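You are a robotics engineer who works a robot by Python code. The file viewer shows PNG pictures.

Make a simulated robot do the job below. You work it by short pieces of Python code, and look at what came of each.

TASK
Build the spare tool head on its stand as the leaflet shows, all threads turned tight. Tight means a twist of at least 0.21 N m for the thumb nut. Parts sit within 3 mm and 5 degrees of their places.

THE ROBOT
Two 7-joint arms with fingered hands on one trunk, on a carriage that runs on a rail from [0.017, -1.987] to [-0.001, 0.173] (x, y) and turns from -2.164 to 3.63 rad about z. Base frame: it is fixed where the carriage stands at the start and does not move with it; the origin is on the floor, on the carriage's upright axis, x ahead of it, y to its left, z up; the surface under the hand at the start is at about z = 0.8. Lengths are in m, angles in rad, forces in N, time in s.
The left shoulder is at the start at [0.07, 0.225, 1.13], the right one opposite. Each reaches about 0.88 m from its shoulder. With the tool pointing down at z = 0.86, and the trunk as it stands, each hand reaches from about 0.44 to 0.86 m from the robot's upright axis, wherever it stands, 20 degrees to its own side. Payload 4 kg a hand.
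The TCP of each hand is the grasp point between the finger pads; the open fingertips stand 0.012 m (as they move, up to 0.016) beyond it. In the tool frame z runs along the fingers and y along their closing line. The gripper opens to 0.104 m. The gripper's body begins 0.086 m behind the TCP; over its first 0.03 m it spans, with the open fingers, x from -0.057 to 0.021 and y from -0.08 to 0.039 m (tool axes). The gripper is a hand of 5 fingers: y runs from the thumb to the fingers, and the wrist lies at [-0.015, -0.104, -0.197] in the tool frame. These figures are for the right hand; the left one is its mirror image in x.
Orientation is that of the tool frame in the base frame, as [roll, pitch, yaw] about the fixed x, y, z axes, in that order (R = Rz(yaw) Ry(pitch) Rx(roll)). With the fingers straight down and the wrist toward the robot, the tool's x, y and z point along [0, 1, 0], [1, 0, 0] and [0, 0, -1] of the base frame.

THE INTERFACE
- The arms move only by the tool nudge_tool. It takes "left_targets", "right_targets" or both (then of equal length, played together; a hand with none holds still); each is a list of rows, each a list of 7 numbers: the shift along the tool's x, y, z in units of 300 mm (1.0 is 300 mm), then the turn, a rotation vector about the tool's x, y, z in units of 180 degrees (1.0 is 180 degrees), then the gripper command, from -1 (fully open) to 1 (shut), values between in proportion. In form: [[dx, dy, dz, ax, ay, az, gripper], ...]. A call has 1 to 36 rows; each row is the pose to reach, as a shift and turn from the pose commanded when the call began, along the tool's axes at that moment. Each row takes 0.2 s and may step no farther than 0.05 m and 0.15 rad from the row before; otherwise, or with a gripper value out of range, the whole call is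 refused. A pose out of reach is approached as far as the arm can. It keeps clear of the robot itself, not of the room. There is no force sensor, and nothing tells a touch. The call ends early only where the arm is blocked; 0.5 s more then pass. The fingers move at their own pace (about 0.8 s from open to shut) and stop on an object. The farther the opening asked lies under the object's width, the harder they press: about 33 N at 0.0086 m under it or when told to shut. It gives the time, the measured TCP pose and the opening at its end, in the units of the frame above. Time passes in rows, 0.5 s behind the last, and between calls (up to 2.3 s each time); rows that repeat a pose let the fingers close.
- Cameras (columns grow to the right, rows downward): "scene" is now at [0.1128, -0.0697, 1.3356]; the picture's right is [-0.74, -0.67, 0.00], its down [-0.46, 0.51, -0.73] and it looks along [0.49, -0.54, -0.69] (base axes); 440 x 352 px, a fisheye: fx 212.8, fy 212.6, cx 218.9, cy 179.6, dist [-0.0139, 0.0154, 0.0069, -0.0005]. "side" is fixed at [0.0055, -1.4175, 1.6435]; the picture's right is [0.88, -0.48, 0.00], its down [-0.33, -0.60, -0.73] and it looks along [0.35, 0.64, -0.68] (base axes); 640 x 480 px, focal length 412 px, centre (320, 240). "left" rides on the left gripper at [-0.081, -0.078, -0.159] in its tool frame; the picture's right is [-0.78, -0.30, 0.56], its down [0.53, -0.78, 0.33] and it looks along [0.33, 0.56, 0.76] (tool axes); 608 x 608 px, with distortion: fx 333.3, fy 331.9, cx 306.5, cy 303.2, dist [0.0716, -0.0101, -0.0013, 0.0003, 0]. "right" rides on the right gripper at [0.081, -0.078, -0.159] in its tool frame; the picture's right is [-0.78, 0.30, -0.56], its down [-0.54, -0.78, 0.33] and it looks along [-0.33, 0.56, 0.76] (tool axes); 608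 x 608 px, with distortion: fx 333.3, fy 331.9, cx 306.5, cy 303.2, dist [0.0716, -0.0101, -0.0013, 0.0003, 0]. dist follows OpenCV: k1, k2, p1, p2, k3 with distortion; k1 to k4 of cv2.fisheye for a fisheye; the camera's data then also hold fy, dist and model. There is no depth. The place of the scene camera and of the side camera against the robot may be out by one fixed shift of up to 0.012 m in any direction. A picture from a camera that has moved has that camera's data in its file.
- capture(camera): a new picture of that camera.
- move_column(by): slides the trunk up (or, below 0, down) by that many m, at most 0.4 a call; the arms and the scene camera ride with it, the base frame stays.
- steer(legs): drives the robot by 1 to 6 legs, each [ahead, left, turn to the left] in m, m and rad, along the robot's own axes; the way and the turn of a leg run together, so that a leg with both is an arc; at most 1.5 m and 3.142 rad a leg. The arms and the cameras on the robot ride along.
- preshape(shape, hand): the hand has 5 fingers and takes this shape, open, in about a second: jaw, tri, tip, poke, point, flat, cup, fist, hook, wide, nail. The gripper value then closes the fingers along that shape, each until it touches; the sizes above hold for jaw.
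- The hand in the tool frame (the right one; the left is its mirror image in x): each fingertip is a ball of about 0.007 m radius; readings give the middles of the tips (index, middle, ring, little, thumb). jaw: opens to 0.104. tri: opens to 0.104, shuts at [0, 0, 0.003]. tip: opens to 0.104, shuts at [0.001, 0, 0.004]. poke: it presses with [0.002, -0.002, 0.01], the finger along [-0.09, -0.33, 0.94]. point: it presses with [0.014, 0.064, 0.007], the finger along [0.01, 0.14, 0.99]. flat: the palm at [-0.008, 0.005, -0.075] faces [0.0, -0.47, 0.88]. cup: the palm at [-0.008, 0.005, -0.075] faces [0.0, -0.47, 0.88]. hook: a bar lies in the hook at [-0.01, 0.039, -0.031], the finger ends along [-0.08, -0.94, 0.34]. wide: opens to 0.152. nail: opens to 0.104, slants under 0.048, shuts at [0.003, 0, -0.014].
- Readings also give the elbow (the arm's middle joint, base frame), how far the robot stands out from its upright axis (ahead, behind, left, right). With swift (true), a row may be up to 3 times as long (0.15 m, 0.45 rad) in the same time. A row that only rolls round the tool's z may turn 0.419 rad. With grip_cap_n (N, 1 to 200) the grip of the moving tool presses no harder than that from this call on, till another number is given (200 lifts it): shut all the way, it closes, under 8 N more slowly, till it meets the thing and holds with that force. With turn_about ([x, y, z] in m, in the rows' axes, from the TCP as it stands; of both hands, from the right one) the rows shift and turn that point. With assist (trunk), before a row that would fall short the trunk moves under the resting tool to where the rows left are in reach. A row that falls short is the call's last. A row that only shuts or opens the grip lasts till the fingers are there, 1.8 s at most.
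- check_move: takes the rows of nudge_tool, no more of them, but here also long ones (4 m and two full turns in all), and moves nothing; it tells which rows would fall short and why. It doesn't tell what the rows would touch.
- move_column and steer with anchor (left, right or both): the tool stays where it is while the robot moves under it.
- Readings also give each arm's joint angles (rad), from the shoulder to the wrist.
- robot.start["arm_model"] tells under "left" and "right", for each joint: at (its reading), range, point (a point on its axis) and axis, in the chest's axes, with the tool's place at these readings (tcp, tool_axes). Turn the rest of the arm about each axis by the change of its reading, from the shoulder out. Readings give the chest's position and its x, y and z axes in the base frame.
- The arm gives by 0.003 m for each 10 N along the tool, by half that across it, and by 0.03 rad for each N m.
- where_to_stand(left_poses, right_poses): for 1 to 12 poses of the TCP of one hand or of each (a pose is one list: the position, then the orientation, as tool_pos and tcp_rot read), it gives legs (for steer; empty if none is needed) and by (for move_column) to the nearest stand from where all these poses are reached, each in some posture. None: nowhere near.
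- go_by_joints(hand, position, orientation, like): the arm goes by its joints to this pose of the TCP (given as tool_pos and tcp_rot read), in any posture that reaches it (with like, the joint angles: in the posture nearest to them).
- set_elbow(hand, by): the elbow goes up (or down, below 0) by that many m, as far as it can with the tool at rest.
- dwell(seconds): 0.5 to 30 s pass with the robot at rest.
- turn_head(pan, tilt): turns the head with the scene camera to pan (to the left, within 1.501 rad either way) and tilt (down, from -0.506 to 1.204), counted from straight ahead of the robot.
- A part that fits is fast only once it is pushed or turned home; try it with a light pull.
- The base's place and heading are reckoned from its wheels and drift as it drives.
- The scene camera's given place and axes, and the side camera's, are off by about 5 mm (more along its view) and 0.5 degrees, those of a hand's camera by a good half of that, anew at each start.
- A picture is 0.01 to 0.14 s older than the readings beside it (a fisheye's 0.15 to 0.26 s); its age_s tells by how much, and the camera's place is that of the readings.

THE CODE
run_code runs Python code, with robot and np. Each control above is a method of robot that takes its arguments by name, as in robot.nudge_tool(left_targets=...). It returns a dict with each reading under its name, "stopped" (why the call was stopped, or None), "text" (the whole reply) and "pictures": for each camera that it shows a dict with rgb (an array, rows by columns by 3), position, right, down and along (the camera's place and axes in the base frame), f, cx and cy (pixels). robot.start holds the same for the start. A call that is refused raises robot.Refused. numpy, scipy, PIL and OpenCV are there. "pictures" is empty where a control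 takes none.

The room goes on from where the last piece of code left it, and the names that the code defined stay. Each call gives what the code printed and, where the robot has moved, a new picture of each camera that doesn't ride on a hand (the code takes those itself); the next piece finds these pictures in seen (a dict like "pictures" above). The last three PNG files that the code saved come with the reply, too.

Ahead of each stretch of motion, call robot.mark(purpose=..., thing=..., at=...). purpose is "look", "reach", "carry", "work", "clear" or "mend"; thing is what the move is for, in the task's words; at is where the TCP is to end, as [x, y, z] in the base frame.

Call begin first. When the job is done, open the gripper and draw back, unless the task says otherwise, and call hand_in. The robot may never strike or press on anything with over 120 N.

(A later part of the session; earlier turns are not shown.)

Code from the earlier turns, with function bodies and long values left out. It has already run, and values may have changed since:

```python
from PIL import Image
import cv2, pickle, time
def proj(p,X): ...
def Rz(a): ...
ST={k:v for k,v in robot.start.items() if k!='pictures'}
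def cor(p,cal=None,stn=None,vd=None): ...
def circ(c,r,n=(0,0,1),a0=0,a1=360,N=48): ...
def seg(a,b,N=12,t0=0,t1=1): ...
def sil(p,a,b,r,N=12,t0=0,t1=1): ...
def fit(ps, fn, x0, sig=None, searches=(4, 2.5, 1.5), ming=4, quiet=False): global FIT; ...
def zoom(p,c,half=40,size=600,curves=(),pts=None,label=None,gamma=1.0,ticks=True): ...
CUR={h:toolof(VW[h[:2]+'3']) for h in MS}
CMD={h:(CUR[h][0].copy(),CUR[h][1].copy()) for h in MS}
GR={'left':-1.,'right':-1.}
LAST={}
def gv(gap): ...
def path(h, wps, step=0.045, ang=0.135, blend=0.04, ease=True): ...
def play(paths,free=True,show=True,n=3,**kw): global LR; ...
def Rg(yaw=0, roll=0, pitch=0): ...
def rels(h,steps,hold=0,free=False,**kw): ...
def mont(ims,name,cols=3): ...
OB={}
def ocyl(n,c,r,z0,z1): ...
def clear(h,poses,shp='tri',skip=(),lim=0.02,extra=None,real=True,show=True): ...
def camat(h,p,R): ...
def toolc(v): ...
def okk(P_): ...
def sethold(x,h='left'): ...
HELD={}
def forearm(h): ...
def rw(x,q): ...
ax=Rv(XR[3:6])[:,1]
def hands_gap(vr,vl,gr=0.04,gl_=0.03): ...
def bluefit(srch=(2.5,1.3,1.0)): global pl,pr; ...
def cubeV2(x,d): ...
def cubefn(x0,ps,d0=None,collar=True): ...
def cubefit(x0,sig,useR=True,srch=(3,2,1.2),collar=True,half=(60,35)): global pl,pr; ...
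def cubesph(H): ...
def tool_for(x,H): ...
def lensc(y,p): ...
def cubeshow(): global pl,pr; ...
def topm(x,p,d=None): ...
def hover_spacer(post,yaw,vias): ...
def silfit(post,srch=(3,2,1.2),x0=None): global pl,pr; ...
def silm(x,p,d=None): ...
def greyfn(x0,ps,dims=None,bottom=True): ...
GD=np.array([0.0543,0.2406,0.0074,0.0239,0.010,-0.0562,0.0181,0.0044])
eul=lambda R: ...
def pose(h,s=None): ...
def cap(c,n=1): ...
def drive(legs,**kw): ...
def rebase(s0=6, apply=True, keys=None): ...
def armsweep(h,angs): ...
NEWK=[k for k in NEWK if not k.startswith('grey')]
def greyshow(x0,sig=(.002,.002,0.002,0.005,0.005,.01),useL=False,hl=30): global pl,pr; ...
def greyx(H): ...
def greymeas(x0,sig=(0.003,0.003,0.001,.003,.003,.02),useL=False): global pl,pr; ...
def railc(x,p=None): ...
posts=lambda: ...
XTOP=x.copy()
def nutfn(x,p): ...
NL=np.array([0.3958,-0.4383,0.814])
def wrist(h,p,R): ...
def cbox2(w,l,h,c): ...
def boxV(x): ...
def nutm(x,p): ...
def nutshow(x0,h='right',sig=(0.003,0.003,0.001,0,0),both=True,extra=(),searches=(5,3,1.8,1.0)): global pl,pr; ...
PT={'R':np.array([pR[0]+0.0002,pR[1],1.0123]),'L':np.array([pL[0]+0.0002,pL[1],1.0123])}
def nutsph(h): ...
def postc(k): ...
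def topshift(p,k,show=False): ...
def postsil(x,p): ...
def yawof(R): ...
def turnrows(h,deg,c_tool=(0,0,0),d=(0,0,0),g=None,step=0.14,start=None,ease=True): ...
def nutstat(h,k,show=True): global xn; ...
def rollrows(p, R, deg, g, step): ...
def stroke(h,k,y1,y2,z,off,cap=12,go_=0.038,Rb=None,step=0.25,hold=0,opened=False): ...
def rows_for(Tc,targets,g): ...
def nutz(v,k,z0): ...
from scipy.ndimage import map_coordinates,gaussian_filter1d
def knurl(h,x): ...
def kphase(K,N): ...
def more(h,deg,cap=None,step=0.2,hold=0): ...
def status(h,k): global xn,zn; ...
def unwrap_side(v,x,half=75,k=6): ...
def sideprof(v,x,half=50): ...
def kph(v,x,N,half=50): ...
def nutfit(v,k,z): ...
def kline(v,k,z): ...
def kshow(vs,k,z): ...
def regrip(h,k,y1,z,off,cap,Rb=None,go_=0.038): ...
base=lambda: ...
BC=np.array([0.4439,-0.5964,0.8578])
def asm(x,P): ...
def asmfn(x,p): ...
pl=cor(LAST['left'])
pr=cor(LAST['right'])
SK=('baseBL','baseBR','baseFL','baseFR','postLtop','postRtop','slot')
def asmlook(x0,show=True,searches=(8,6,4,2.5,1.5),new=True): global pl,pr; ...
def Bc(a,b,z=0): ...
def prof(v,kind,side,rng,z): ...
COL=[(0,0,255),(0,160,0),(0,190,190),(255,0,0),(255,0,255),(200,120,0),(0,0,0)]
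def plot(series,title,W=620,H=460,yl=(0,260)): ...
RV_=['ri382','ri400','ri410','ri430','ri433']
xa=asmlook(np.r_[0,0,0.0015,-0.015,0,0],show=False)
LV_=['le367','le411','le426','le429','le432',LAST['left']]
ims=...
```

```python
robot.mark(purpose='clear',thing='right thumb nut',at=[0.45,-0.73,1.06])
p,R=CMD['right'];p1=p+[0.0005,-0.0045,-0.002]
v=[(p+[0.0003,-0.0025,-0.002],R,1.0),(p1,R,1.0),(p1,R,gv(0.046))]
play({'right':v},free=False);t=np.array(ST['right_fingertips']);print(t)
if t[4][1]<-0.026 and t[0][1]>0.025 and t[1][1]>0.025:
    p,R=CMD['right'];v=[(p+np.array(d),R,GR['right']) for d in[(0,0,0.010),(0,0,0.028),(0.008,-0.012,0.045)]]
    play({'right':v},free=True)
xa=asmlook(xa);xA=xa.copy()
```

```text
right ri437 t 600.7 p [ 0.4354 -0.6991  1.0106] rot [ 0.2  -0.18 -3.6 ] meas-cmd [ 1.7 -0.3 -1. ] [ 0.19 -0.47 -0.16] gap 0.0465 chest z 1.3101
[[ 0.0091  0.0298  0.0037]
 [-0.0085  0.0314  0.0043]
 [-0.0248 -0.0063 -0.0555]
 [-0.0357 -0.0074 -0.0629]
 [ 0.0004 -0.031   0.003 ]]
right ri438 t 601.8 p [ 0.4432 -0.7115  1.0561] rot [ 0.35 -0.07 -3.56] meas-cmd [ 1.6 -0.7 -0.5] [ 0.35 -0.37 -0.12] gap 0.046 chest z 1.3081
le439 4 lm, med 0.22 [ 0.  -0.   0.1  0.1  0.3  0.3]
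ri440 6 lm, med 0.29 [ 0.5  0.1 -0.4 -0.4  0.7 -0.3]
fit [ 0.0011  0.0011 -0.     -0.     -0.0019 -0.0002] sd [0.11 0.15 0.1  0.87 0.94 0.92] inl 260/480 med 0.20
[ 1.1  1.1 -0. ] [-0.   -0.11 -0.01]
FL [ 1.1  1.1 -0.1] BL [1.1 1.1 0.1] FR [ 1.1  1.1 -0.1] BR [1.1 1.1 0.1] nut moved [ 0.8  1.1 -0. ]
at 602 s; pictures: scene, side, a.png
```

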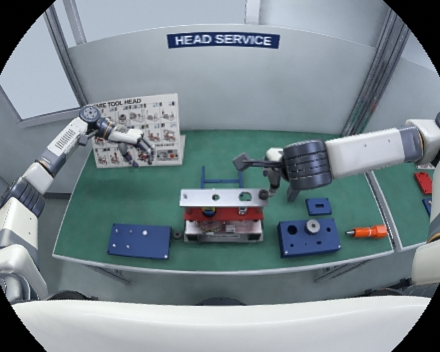

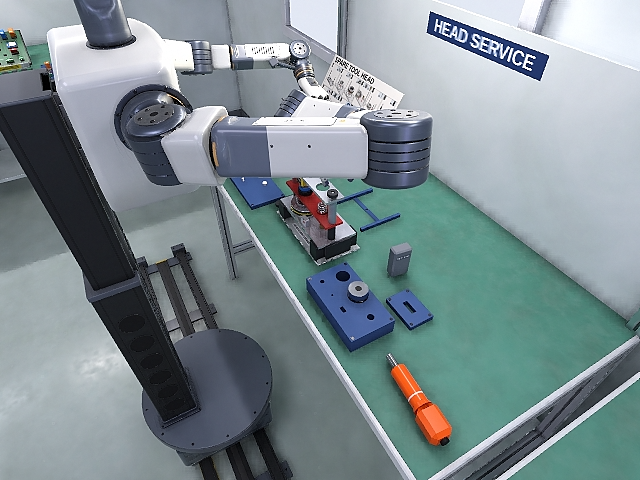

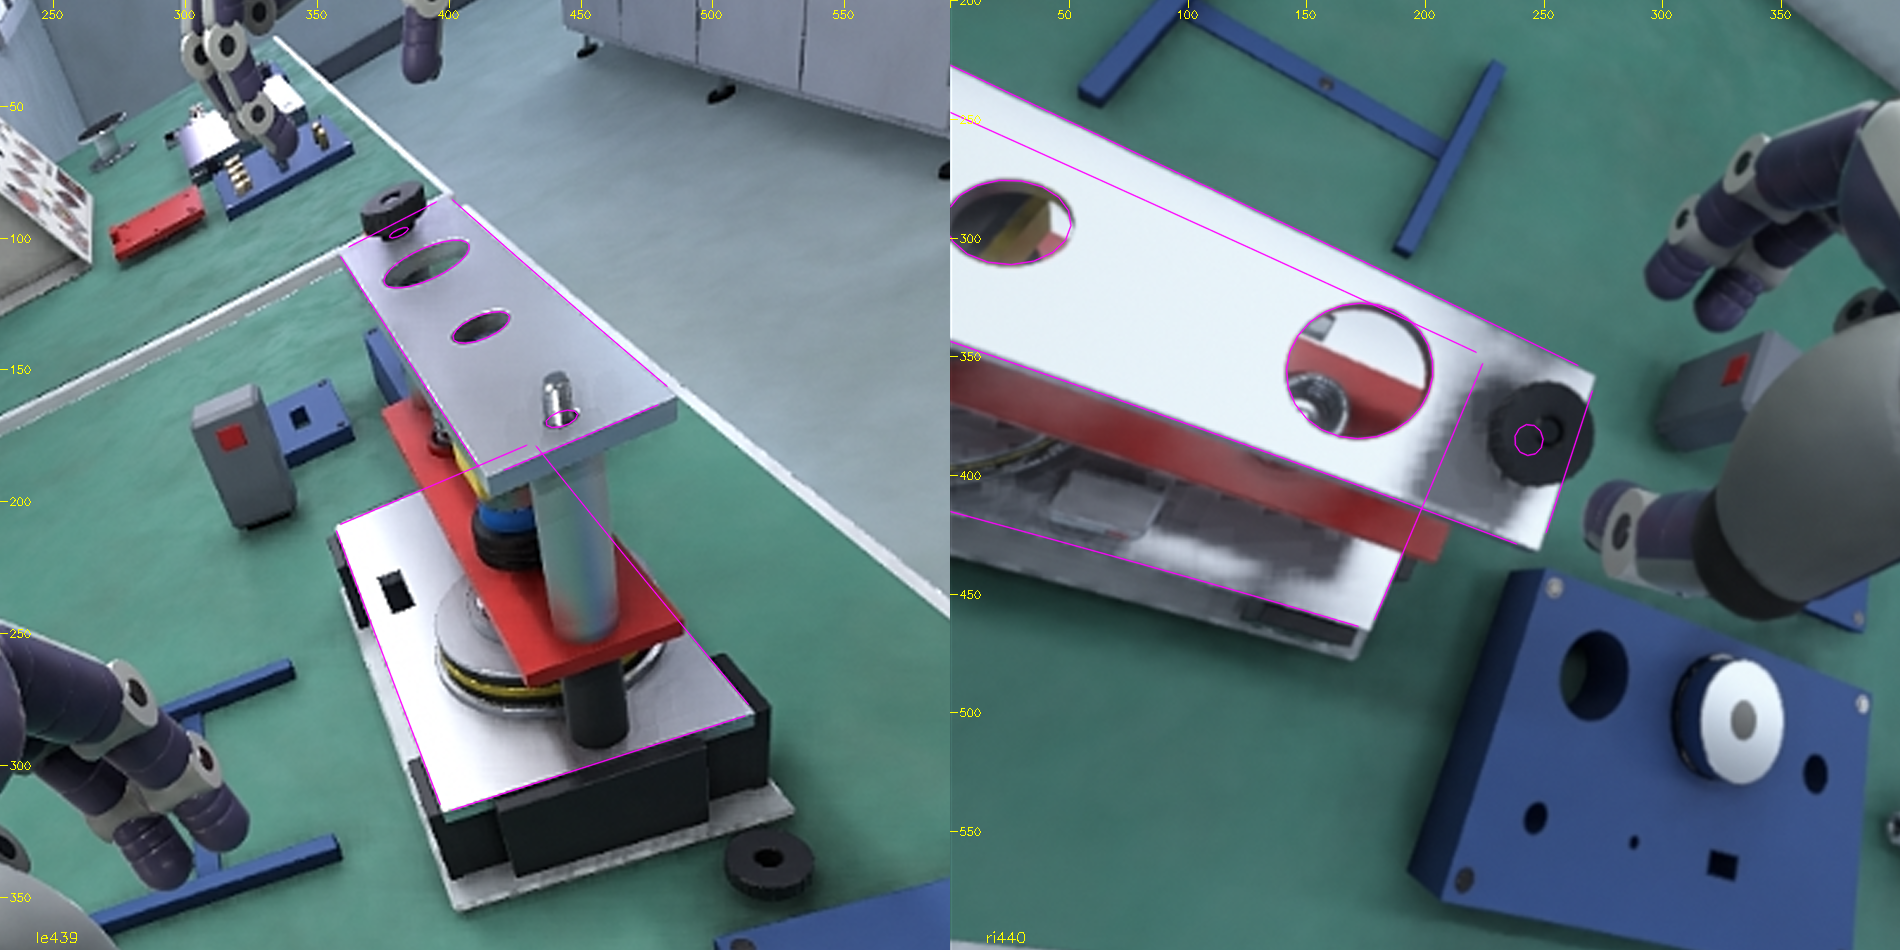

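```python
SHF=np.array([0.0009,0.0011,0])
XTOP[:3]+=SHF;BC=BC+SHF;PT['R']=PT['R']+SHF;PT['L']=PT['L']+SHF
for k in list(OB):
    if k in('postL','postR','ring','ring2','sensor','bush','pin','blkR','blkL','base','red','seat','lens','stub','spring','blue','cube','silR','silL','top'):
        o=list(OB[k]);o[1]=o[1]+SHF[:2];OB[k]=tuple(o)
ocyl('nutRon',PT['R'],0.0142,0.9988,1.014)
for k in SK+('nutL',):
    if k in NEWK: NEWK.remove(k)
print(NEWK)
Rt=Rg(6);pg=np.array([NL[0],NL[1],0.8128])-Rt@np.array([0,0.0005,0])
vl=path('left',[(np.array([0.46,-0.385,1.0]),Rg(-30),None),(pg+[0,0.012,0.13],Rt,None),(pg+[0,0.001,0.06],Rt,None,0.03),(pg+[0,0,0.017],Rt,None,0.018)],blend=0.05)
vr=path('right',[(np.array([0.50,-0.79,1.06]),Rg(40),None),(np.array([0.57,-0.85,1.02]),Rg(100,0,22),None)],blend=0.05)
clear('left',vl,lim=0.03,real=False,skip=('table',));clear('right',vr,lim=0.05,real=False,skip=('table',));hands_gap(vr,vl);print(len(vl),len(vr))
```

```text
['Hscrew', 'rackFL', 'rackFR', 'rackBL', 'rackBR', 'rackhole', 'holdBL', 'holdBR', 'holdFL', 'holdFR', 'pegBR', 'pegFR']
left clear: {'nutL': (np.float64(10.0), 'middle', 17), 'peg': (np.float64(12.8), 'middle', 17), 'supL': (np.float64(13.6), 'index', 17), 'red': (np.float64(18.3), 'palm', 17), 'foot': (np.float64(18.8), 'index', 17), 'base': (np.float64(20.3), 'index', 17), 'blkL': (np.float64(23.8), 'index', 17), 'silL': (np.float64(24.0), 'index', 16), 'top': (np.float64(24.1), 'palm', 14)}
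right clear: {'nutRon': (np.float64(33.6), 'thumb', 0), 'postR': (np.float64(38.9), 'thumb', 0), 'top': (np.float64(47.3), 'thumb', 0)}
hands gap 327 mm at row 1
18 15
at 602 s; pictures: none, as the robot has not moved
```

```python
q=camat('right',np.array([0.57,-0.85,1.02]),Rg(100,0,22));print(q['position'],proj(q,np.array([PT['L']+[0,0,0.02],PT['L'],PT['R'],NL])))
robot.mark(purpose='reach',thing='left thumb nut',at=[float(a) for a in pg])
if okk({'left':vl,'right':vr}):
    play({'left':vl,'right':vr},free=True,grip_cap_n=10);forearm('left');forearm('right')
    xn=nutshow(np.r_[NL,0,0],'left',both=False)
    Image.fromarray(np.hstack([pl['rgb'],pr['rgb']])).resize((1824,912),Image.LANCZOS).save('b.png')
```

```text
[ 0.5128 -0.9945  1.1383] [[288.3808 131.8091]
 [279.851  144.2816]
 [216.4855 168.8774]
 [206.7281 218.2625]]
every row is in reach
left le441 t 606.0 p [ 0.3982 -0.437   0.8284] rot [0.11 0.06 5.9 ] meas-cmd [3.  4.5 2.3] [ 0.39 -0.06 -0.26] gap 0.0382 chest z 1.3102
right ri442 t 606.0 p [ 0.5678 -0.8497  1.0204] rot [  0.07 -21.89 100.07] meas-cmd [-0.6 -0.4 -0. ] [ 0.23 -0.32 -0.02] gap 0.046 chest z 1.3102
left forearm {'top': 74} wrist [ 0.2934 -0.4331  1.0256] elbow [ 0.1955 -0.134   1.0909]
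right forearm {} wrist [ 0.6125 -1.0143  1.1644] elbow [ 0.3043 -1.0576  1.2421]
le441 2 lm, med 1.60 [0. 0. 0. 0. 0. 0.]
ri443 4 lm, med 0.14 [ 0.1  0.2  0.1 -0.1 -0.1 -0.5]
fit [ 0.3964 -0.4392  0.8142  0.      0.    ] sd [0.37 0.44 0.84 0.   0.  ] inl 30/56 med 0.26
nut in hand [-2.1 -2.  14.2] tilt [0. 0.] tips [[-0.009, 0.0264, 0.0031], [0.0081, 0.0252, 0.0042], [-0.0001, -0.0271, 0.003]]
at 606 s; pictures: scene, side, a.png, b.png
```

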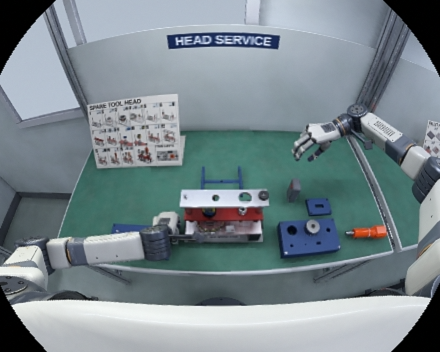

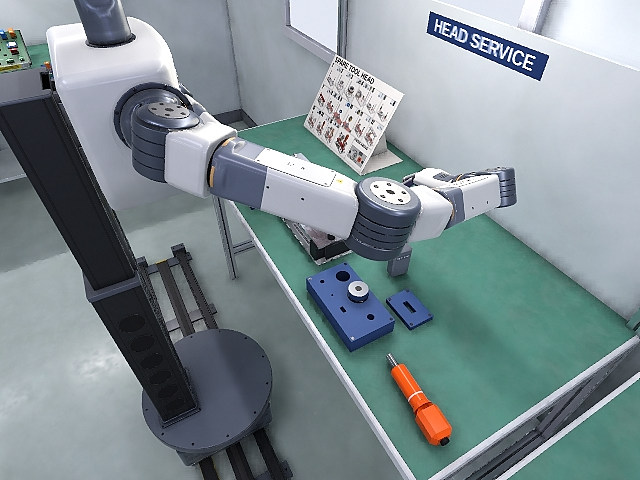

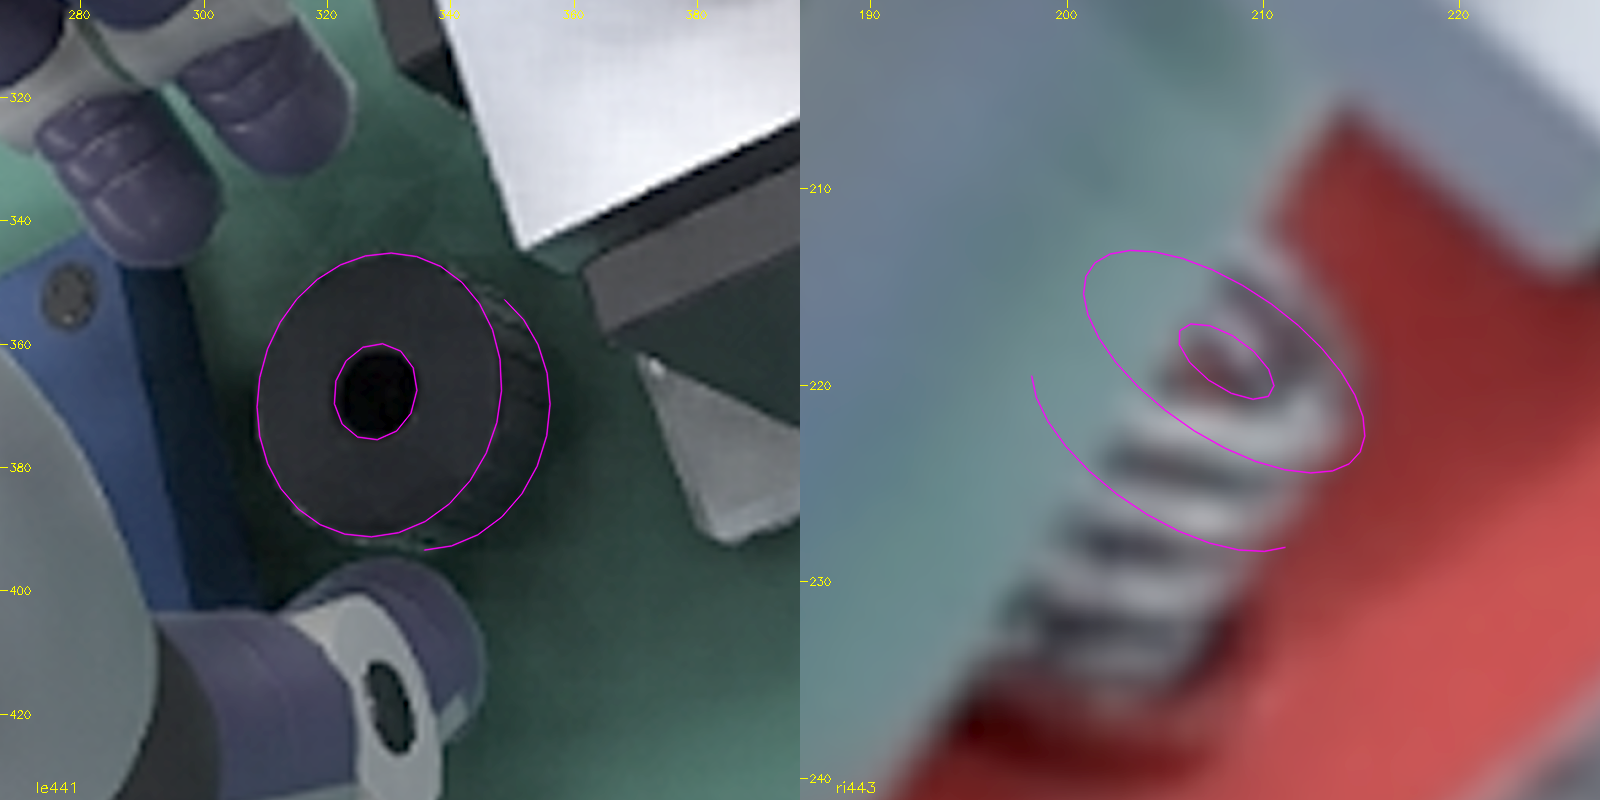

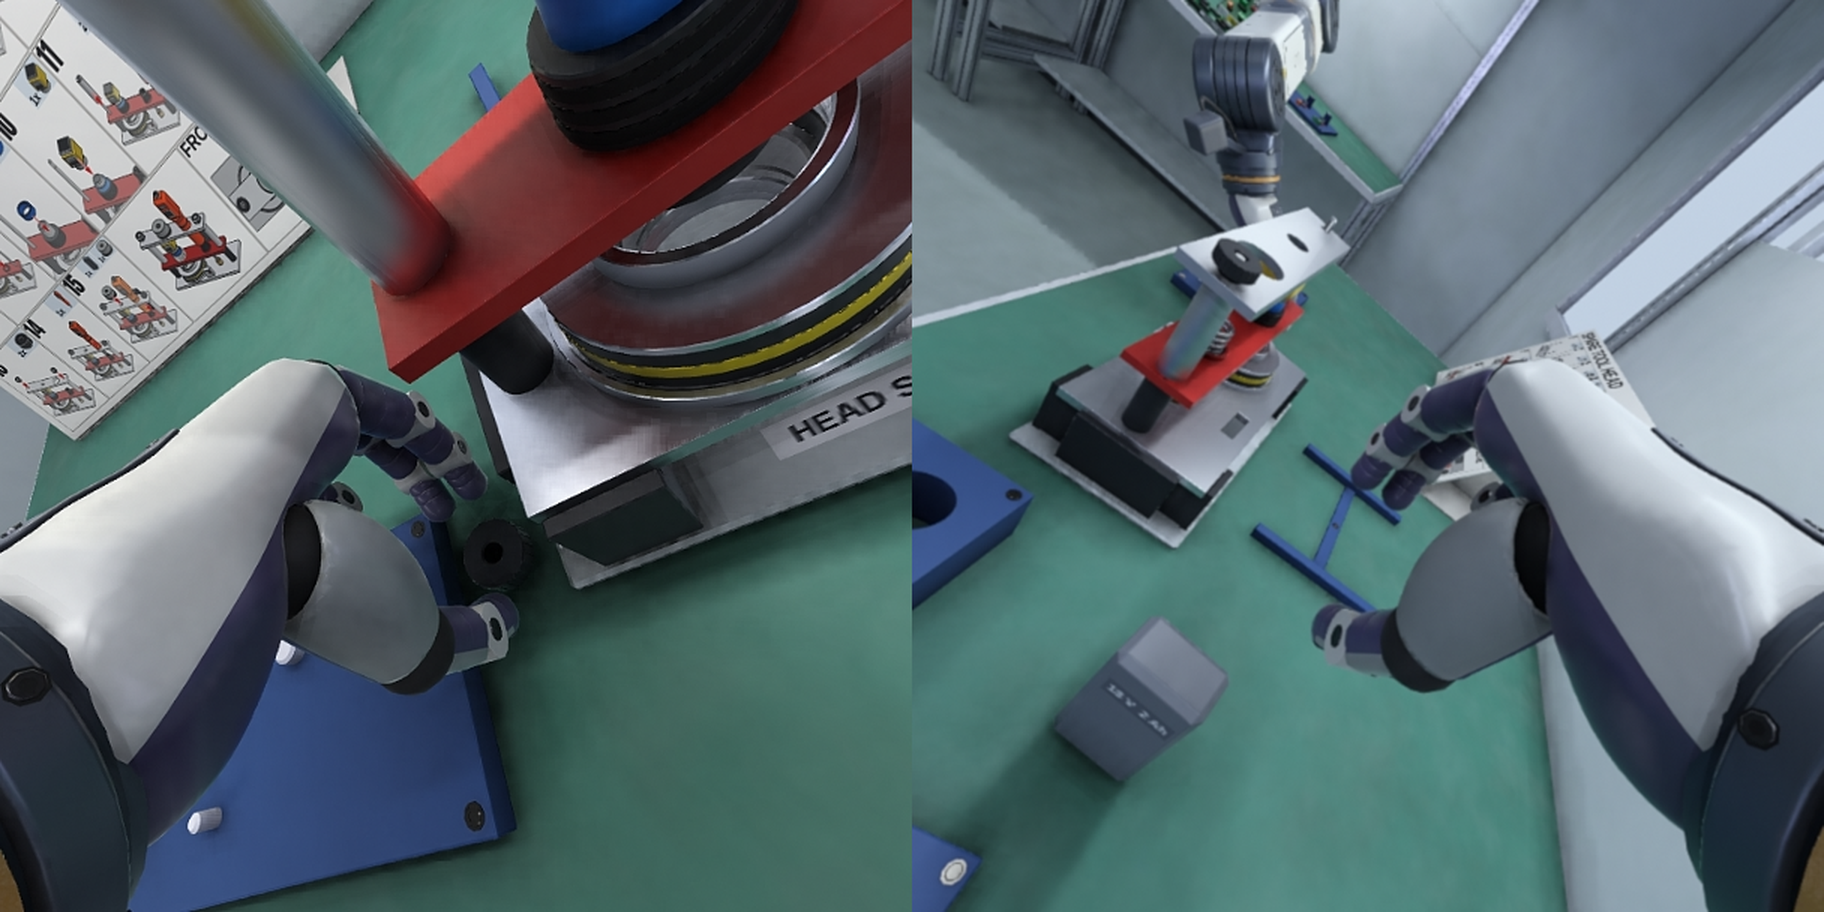

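```python
p,R=CMD['left'];d=R@np.array([-0.0019,-0.0023,0.0]);g=GR['left']
v=[(p+d+[0,0,-0.003],R,g),(p+d+[0,0,-0.011],R,g),(p+d+[0,0,-0.0152],R,g),(p+d+[0,0,-0.0152],R,1.0)]
play({'left':v},free=False,grip_cap_n=10)
xn=nutshow(xn,'left',sig=(0.003,0.003,0.001,0.03,0.03),both=False);sethold(xn,'left')
c=CUR['left'][0]
for y0 in(20,30,40):
    w=[(c+[0,0.005,0.22],Rg(6)),(PT['L']+[0,0,0.04],Rg(y0)),(PT['L']+[0,0,0.005],Rg(y0))]+[(PT['L']+[0,0,0.002],Rg(y)) for y in np.linspace(y0,-215,14)[1:]]
    r=robot.check_move(left_targets=[[float(a) for a in r_] for r_ in rows_for(CMD['left'],w,1.0)]);print(y0,r['text'].split('\n')[0][:300])
```

```text
left le444 t 609.0 p [ 0.3951 -0.4399  0.8127] rot [0.15 0.06 6.02] meas-cmd [2.  3.8 1.7] [ 0.44 -0.05 -0.13] gap 0.0214 chest z 1.3102
le444 1 lm, med 3.50 [0. 0. 0. 0. 0. 0.]
ri445 4 lm, med 0.14 [ 0.1  0.2  0.1 -0.2 -0.1 -0.5]
fit [ 0.3938 -0.4394  0.8143  0.0062 -0.0074] sd [ 0.39  0.47  0.83 21.93 19.41] inl 31/56 med 0.33
nut in hand [ 0.6 -1.2 -1.6] tilt [ 0.36 -0.43] tips [[-0.009, 0.0174, 0.0041], [0.0092, 0.0154, 0.0035], [0.0, -0.0198, 0.0026]]
in hand [ 0.5939 -1.2459 -1.584 ] [-0.0054  0.0043 -1.    ] tilt [ 0.3563 -0.426 ]
20 left hand would fall short: row 1 (row 1: joint 4 at its end (1 is at the shoulder); short by 0.01 m and 0.0 rad; another posture of the arm reaches the last pose; with assist the robot looks for a place from which the rows are in reach)
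30 left hand would fall short: row 1 (row 1: joint 4 at its end (1 is at the shoulder); short by 0.01 m and 0.0 rad; another posture of the arm reaches the last pose; with assist the robot looks for a place from which the rows are in reach)
40 left hand would fall short: row 1 (row 1: joint 4 at its end (1 is at the shoulder); short by 0.01 m and 0.0 rad; another posture of the arm reaches the last pose; with assist the robot looks for a place from which the rows are in reach)
at 609 s; pictures: scene, side, a.png
```

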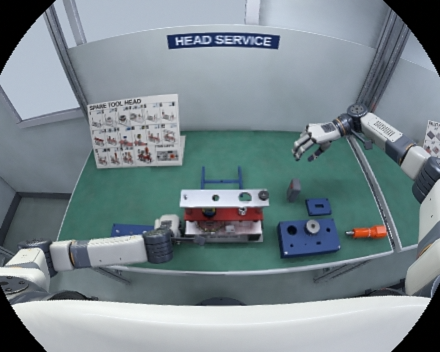

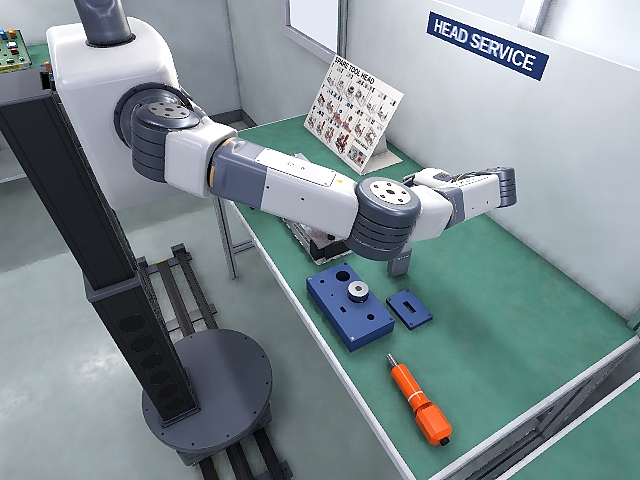

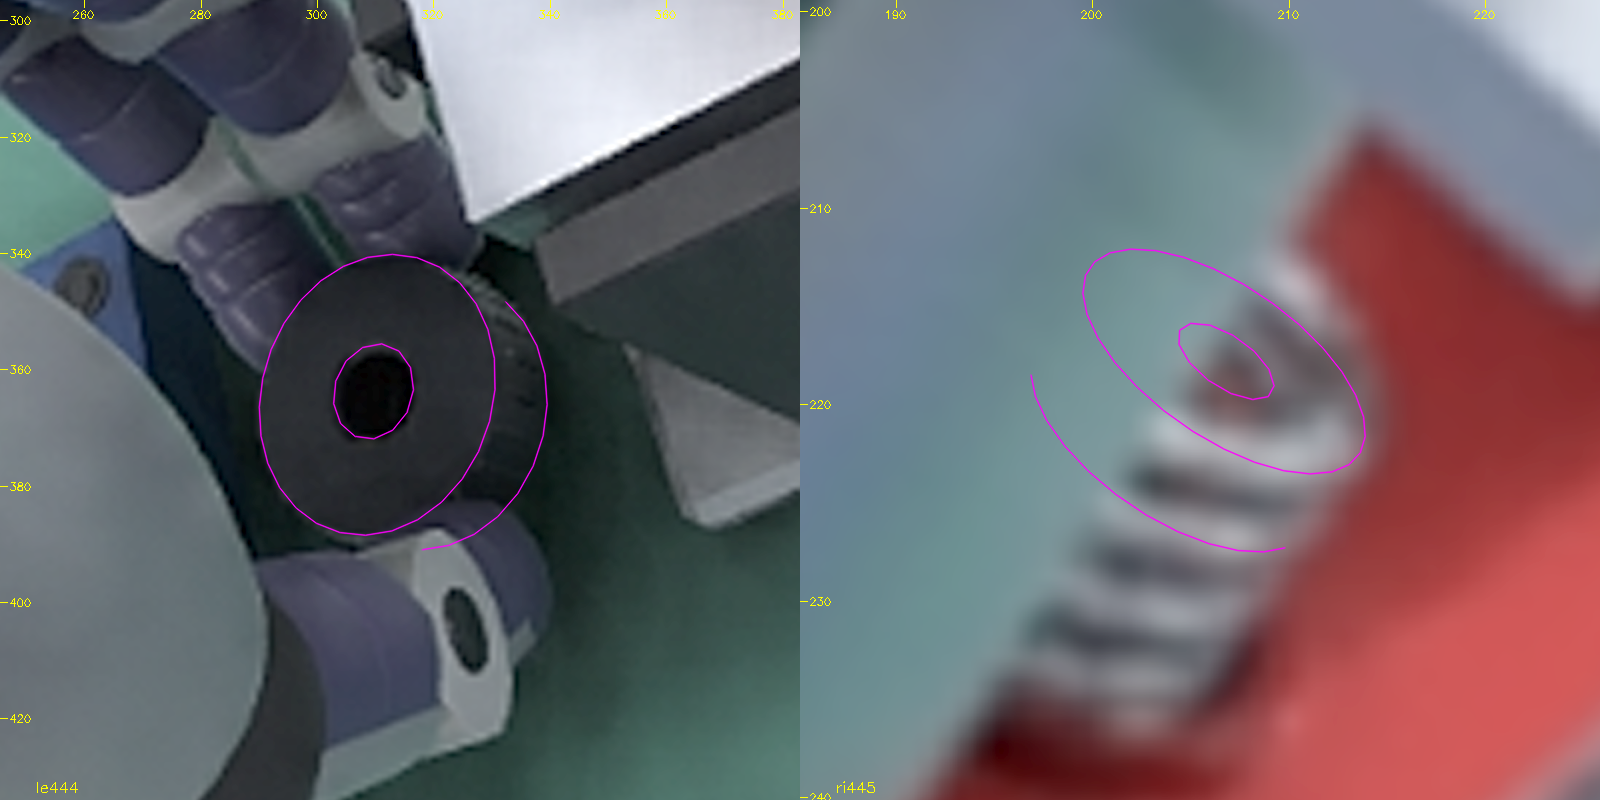

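```python
OB.pop('nutL',None)
Rh=Rg(25);ph=PT['L']+[0,0,0.0214]-Rh@HELD['left'][0];c,Rc=CUR['left']
v=path('left',[(c+[0,0.001,0.025],Rc,None,0.015),(np.array([0.405,-0.428,0.92]),Rc,None),(np.array([0.435,-0.43,1.035]),Rg(15),None),(ph+[0,0.008,0.016],Rh,None,0.03),(ph,Rh,None,0.012)],blend=0.03)
clear('left',v,extra=nutsph('left'),lim=0.025,real=False,skip=('table',));print(len(v))
robot.mark(purpose='carry',thing='left thumb nut',at=[float(a) for a in ph-[0,0,0.015]])
if okk({'left':v}):
    play({'left':v},free=True);forearm('left');print(ST['left_joint angles'],ST.get("left joints allow a turn about the tool's z of"))
    tc,Rc=toolc(LAST['left']);xn=nutshow(np.r_[tc+Rc@HELD['left'][0],0,0],'left',sig=(0.003,0.003,0.002,0.05,0.05),extra=postc('L'));print('off post',(xn[:3]-PT['L'])*1000)
    dl,cl=topshift(pl,'L');dr,cr=topshift(pr,'L')
```

```text
left clear: {'postL': (np.float64(0.4), 'held', 10), 'foot': (np.float64(10.0), 'held', 0), 'supL': (np.float64(11.7), 'index', 0), 'peg': (np.float64(12.2), 'middle', 0), 'top': (np.float64(13.9), 'held', 10), 'red': (np.float64(16.9), 'palm', 0), 'base': (np.float64(18.3), 'index', 0), 'silL': (np.float64(21.9), 'held', 10), 'blkL': (np.float64(23.0), 'index', 0)}
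11
every row is in reach
left le446 t 612.0 p [ 0.4345 -0.492   1.0322] rot [ 0.01  0.1  25.15] meas-cmd [1.9 1.7 2.4] [ 0.36  0.03 -0.11] gap 0.0214 chest z 1.3094
left forearm {} wrist [ 0.3343 -0.5226  1.2294] elbow [ 0.3593 -0.2061  1.213 ]
[1.243, 0.56, -1.538, 2.285, 0.691, -1.969, 2.012] [4.887, -0.873]
le446 2 lm, med 1.26 [0. 0. 0. 0. 0. 0.]
ri447 4 lm, med 0.13 [ 0.1  0.2  0.1 -0.2 -0.2 -0.6]
fit [ 0.4328 -0.4923  1.0335 -0.0301  0.0035] sd [ 0.14  0.28  0.35 23.98 16.52] inl 55/112 med 0.27
nut in hand [ 0.5 -1.6 -1.2] tilt [-1.72  0.2 ] tips [[-0.009, 0.0174, 0.0041], [0.0092, 0.0154, 0.0035], [0.0, -0.0198, 0.0026]]
off post [-1.3592 -3.1243 21.1748]
le446 plate shift [-0.75  0.09 -0.07] inl 75 sd [0.08 0.21 0.28]
ri447 plate shift [ 0.5   0.04 -0.02] inl 99 sd [0.23 1.1  0.3 ]
at 612 s; pictures: scene, side, a.png
```

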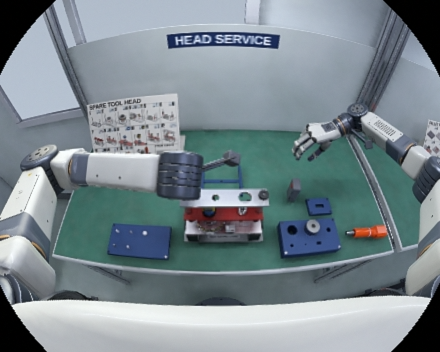

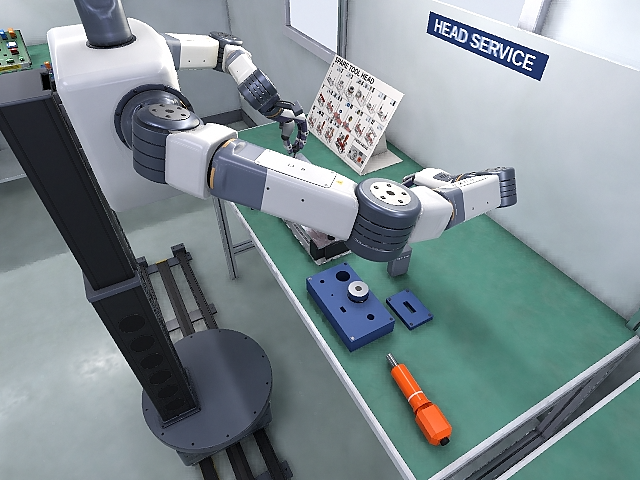

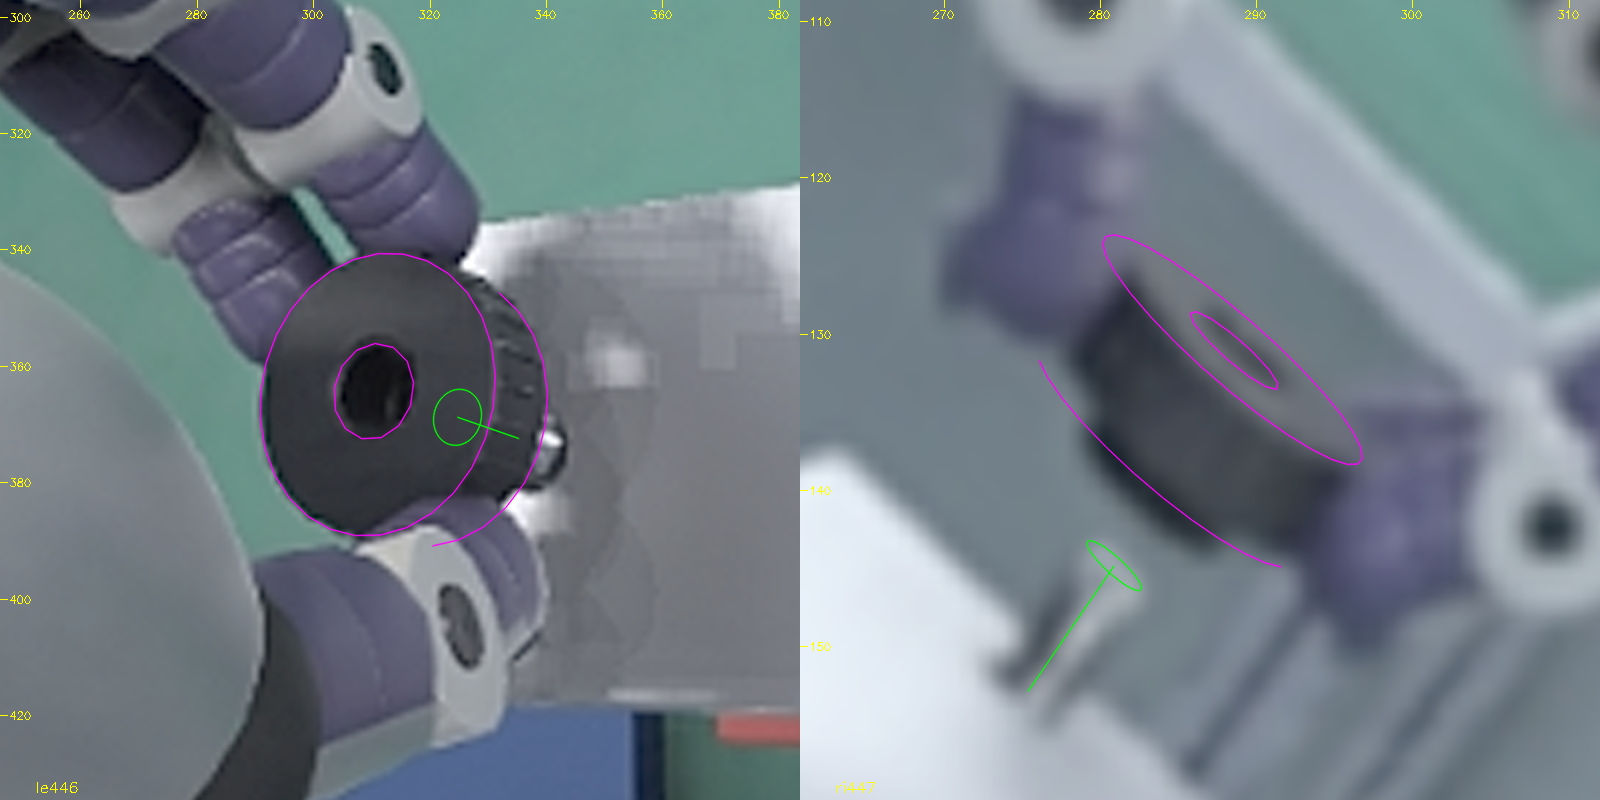

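```python
def holefn(x,p): return [circ([x[0],x[1],0.9988],0.0046,a0=-150,a1=30,N=20)]
hl=rw(XTOP,[0,0.1062,0])+dl;print(hl)
mont([zoom(pl,np.array([336,374.]),22,900,[(circ(np.r_[hl[:2],0.9988],0.0046),0),(circ(np.r_[PT['L'][:2]+dl[:2],0.9988],0.004),1)]+[(s,1) for s in sil(pl,PT['L']+dl-[0,0,0.0135],PT['L']+dl,0.004)],gamma=0.7),zoom(pl,np.array([420,370.]),170,900,cl)],'a.png',2)
ps=[cor(v) for v in('le439','le435','ri443')]
for p in ps:
    d,_=topshift(p,'L');xp=fit([p],postsil,PT['L'][:2],[0.002,0.0005],searches=(2,1.2,0.8),quiet=True);print('post-model',np.round((xp-PT['L'][:2])*1000,2),'rel plate',np.round((xp-PT['L'][:2]-d[:2])*1000,2),FIT['sd']*1000)
```

```text
[ 0.4328 -0.4898  0.9986]
le439 plate shift [-0.17 -0.19 -0.12] inl 122 sd [0.15 0.49 0.26]
post-model [ 0.05 -0.18] rel plate [0.22 0.01] [0.1914 0.4025]
le435 plate shift [-0.5  -0.4  -0.37] inl 122 sd [0.15 0.5  0.27]
post-model [-0.25 -0.15] rel plate [0.26 0.25] [0.1852 0.395 ]
ri443 plate shift [ 0.42  0.58 -0.11] inl 111 sd [0.22 1.1  0.3 ]
post-model [0.51 0.01] rel plate [ 0.09 -0.57] [0.4037 0.4899]
at 612 s; pictures: a.png
```

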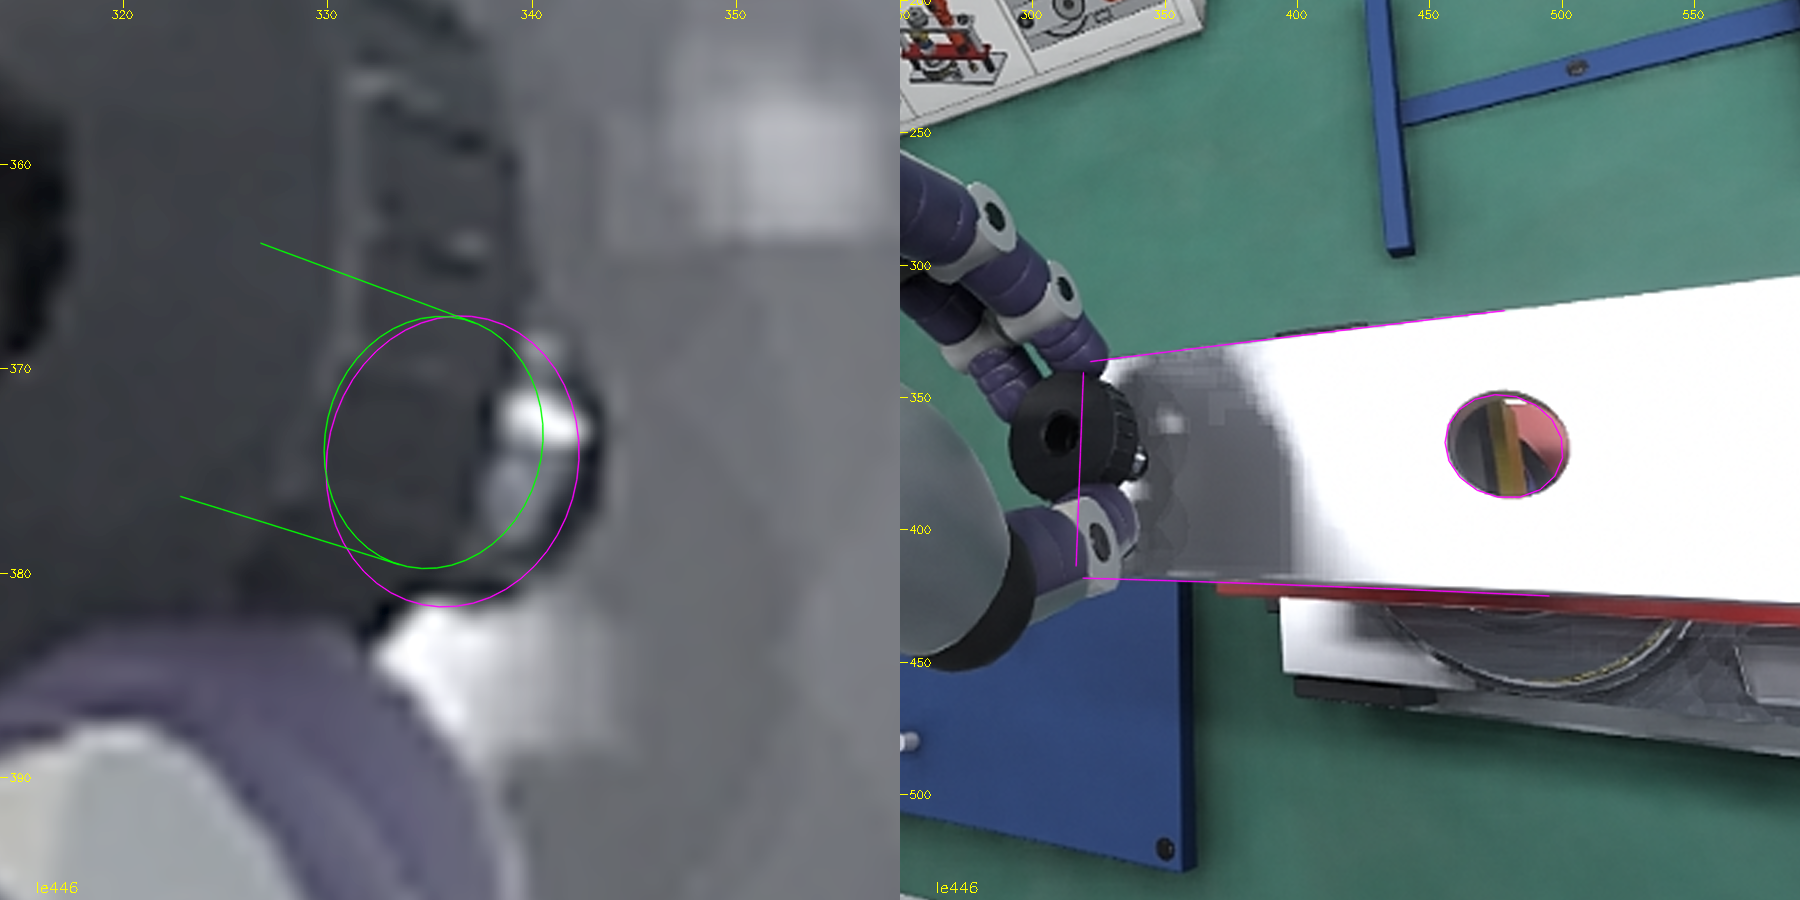

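```python
rels('left',[((0.0007,0.0020,-0.0015),1),((0,0,-0.0030),1)],hold=0)
def topshift(p,k,show=False,d0=None):
    s=1 if k=='L' else -1;W,L,T,ym,rm,yb,rb,rh=GD
    def fn(d,p):
        x=XTOP.copy();x[3:5]=0;x[:3]+=d;n=np.array([0,0,1.])
        o=[seg(rw(x,[t*W/2,s*L/2,0]),rw(x,[t*W/2,s*0.02,0]),40,0.02,1) for t in(1,-1)]+[seg(rw(x,[-W/2,s*L/2,0]),rw(x,[W/2,s*L/2,0]),24,0.05,0.95)]
        o+=[circ(rw(x,[0,yb,0]),rb+0.0003,n,N=26)] if k=='R' else [circ(rw(x,[0,ym,0]),rm+0.0004,n,N=40)]
        return o
    d=fit([p],fn,np.zeros(3) if d0 is None else d0,[0.002,0.002,0.0004],searches=(5,3,2,1.2),quiet=True);print(p['name'],'plate shift',np.round(d*1000,2),'inl',FIT['inl'],'sd',np.round(FIT['sd']*1000,2))
    return d,fn(d,p)
tc,Rc=toolc(LAST['left']);xn=nutshow(np.r_[tc+Rc@[0.0005,-0.0015,-0.0015],0,0],'left',sig=(0.002,0.002,0.001,0.04,0.04),extra=postc('L'));print('off post',(xn[:3]-PT['L'])*1000)
dl,cl=topshift(pl,'L');dr,cr=topshift(pr,'L')
```

```text
left le448 t 612.8 p [ 0.4367 -0.4886  1.027 ] rot [-0.11  0.02 25.23] meas-cmd [3.4 3.1 1.6] [ 0.28 -0.08 -0.02] gap 0.0219 chest z 1.3116
le448 2 lm, med 1.19 [0. 0. 0. 0. 0. 0.]
ri449 4 lm, med 0.15 [ 0.1  0.1  0.2 -0.1 -0.1 -0.5]
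fit [ 0.4352 -0.4884  1.0284  0.0036  0.0209] sd [ 0.17  0.23  0.29 21.23 16.57] inl 67/112 med 0.31
nut in hand [ 0.8 -1.2 -1.4] tilt [0.2 1.2] tips [[-0.009, 0.0174, 0.0041], [0.0092, 0.0154, 0.0035], [0.0011, -0.0189, 0.0018]]
off post [ 0.9909  0.7772 16.0831]
le448 plate shift [ 1.08  0.43 -0.05] inl 92 sd [0.09 0.09 0.31]
ri449 plate shift [ 0.54  0.32 -0.01] inl 102 sd [0.25 1.08 0.31]
at 613 s; pictures: scene, side, a.png
```

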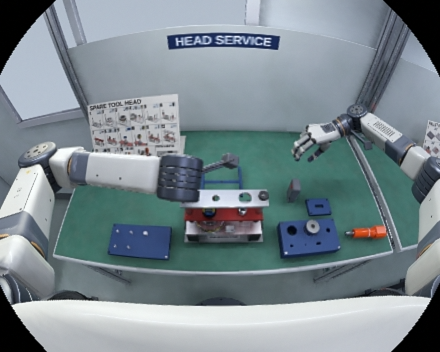

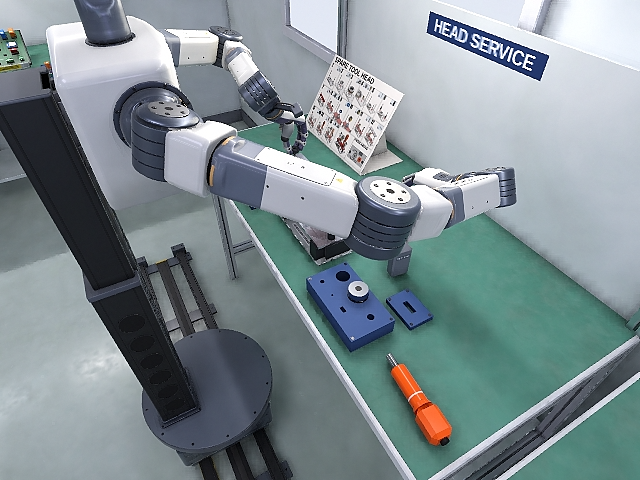

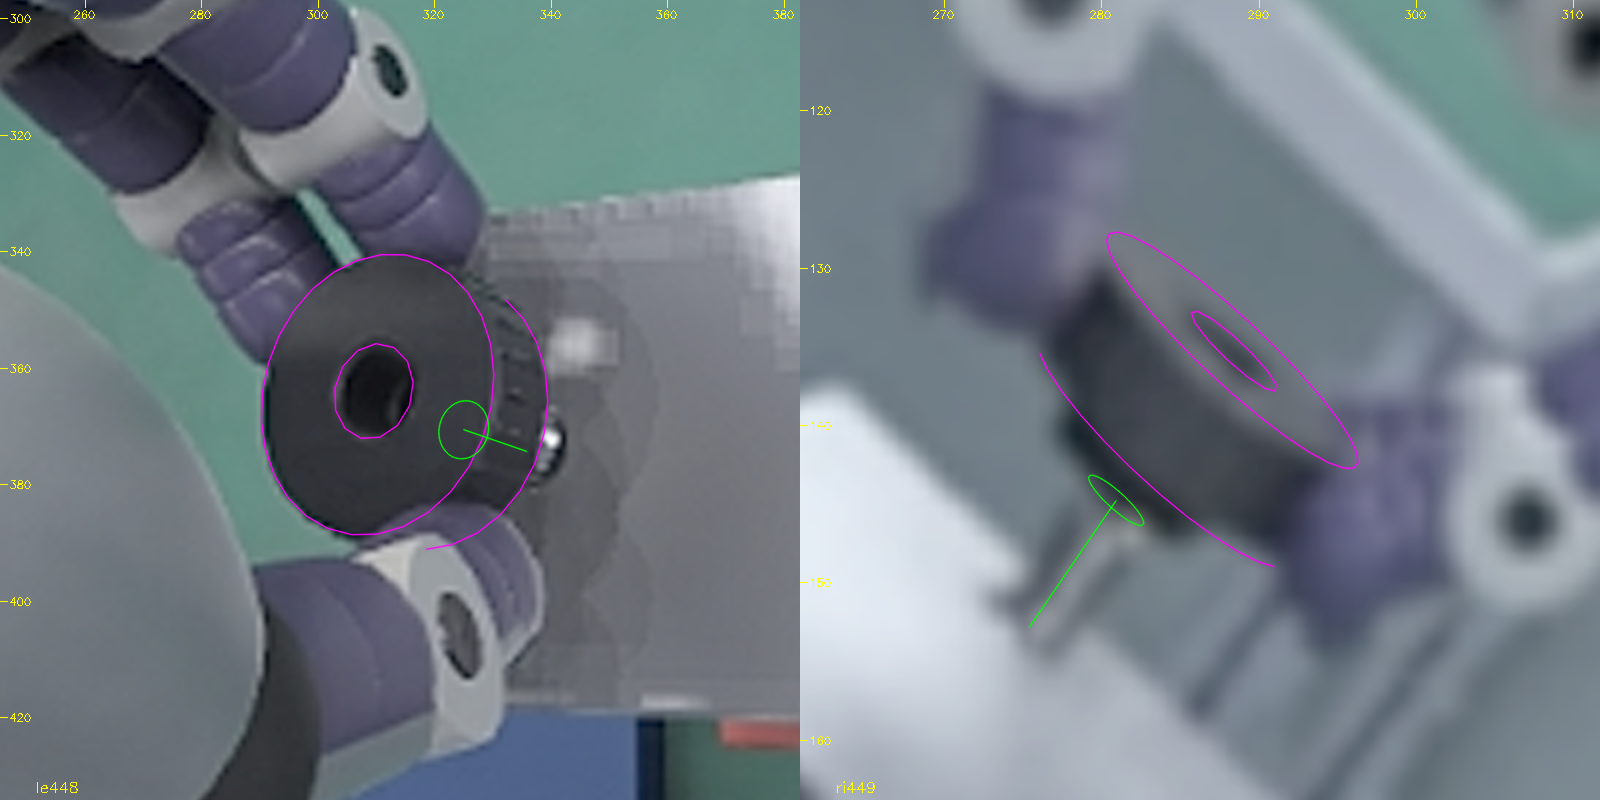

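```python
rels('left',[((0.0001,-0.0005,-0.001),1),((0,0,-0.0102),4)],hold=0)
tc,Rc=toolc(LAST['left']);xn=nutshow(np.r_[tc+Rc@[0.0005,-0.0012,-0.002],0,0],'left',sig=(0.002,0.002,0.001,0.04,0.04),extra=postc('L'));print('off post',(xn[:3]-PT['L'])*1000)
dl,cl=topshift(pl,'L');dr,cr=topshift(pr,'L')
```

```text
left le450 t 614.2 p [ 0.437  -0.4886  1.0166] rot [-0.11 -0.1  25.17] meas-cmd [3.6 3.6 2.4] [ 0.33 -0.2  -0.09] gap 0.0218 chest z 1.3086
le450 2 lm, med 1.46 [0. 0. 0. 0. 0. 0.]
ri451 4 lm, med 0.38 [-0.   0.4 -0.7 -0.8 -0.1 -0. ]
fit [ 0.4352 -0.4886  1.018  -0.0287 -0.0178] sd [ 0.14  0.25  0.29 22.07 18.44] inl 71/112 med 0.24
nut in hand [ 0.8 -1.6 -1.5] tilt [-1.65 -1.02] tips [[-0.009, 0.0174, 0.0041], [0.0092, 0.0154, 0.0035], [0.0011, -0.0189, 0.0018]]
off post [0.9751 0.5746 5.7403]
le450 plate shift [ 0.88  0.73 -0.1 ] inl 96 sd [0.08 0.09 0.28]
ri451 plate shift [ 0.55 -0.79 -0.26] inl 103 sd [0.25 1.08 0.32]
at 614 s; pictures: scene, side, a.png
```

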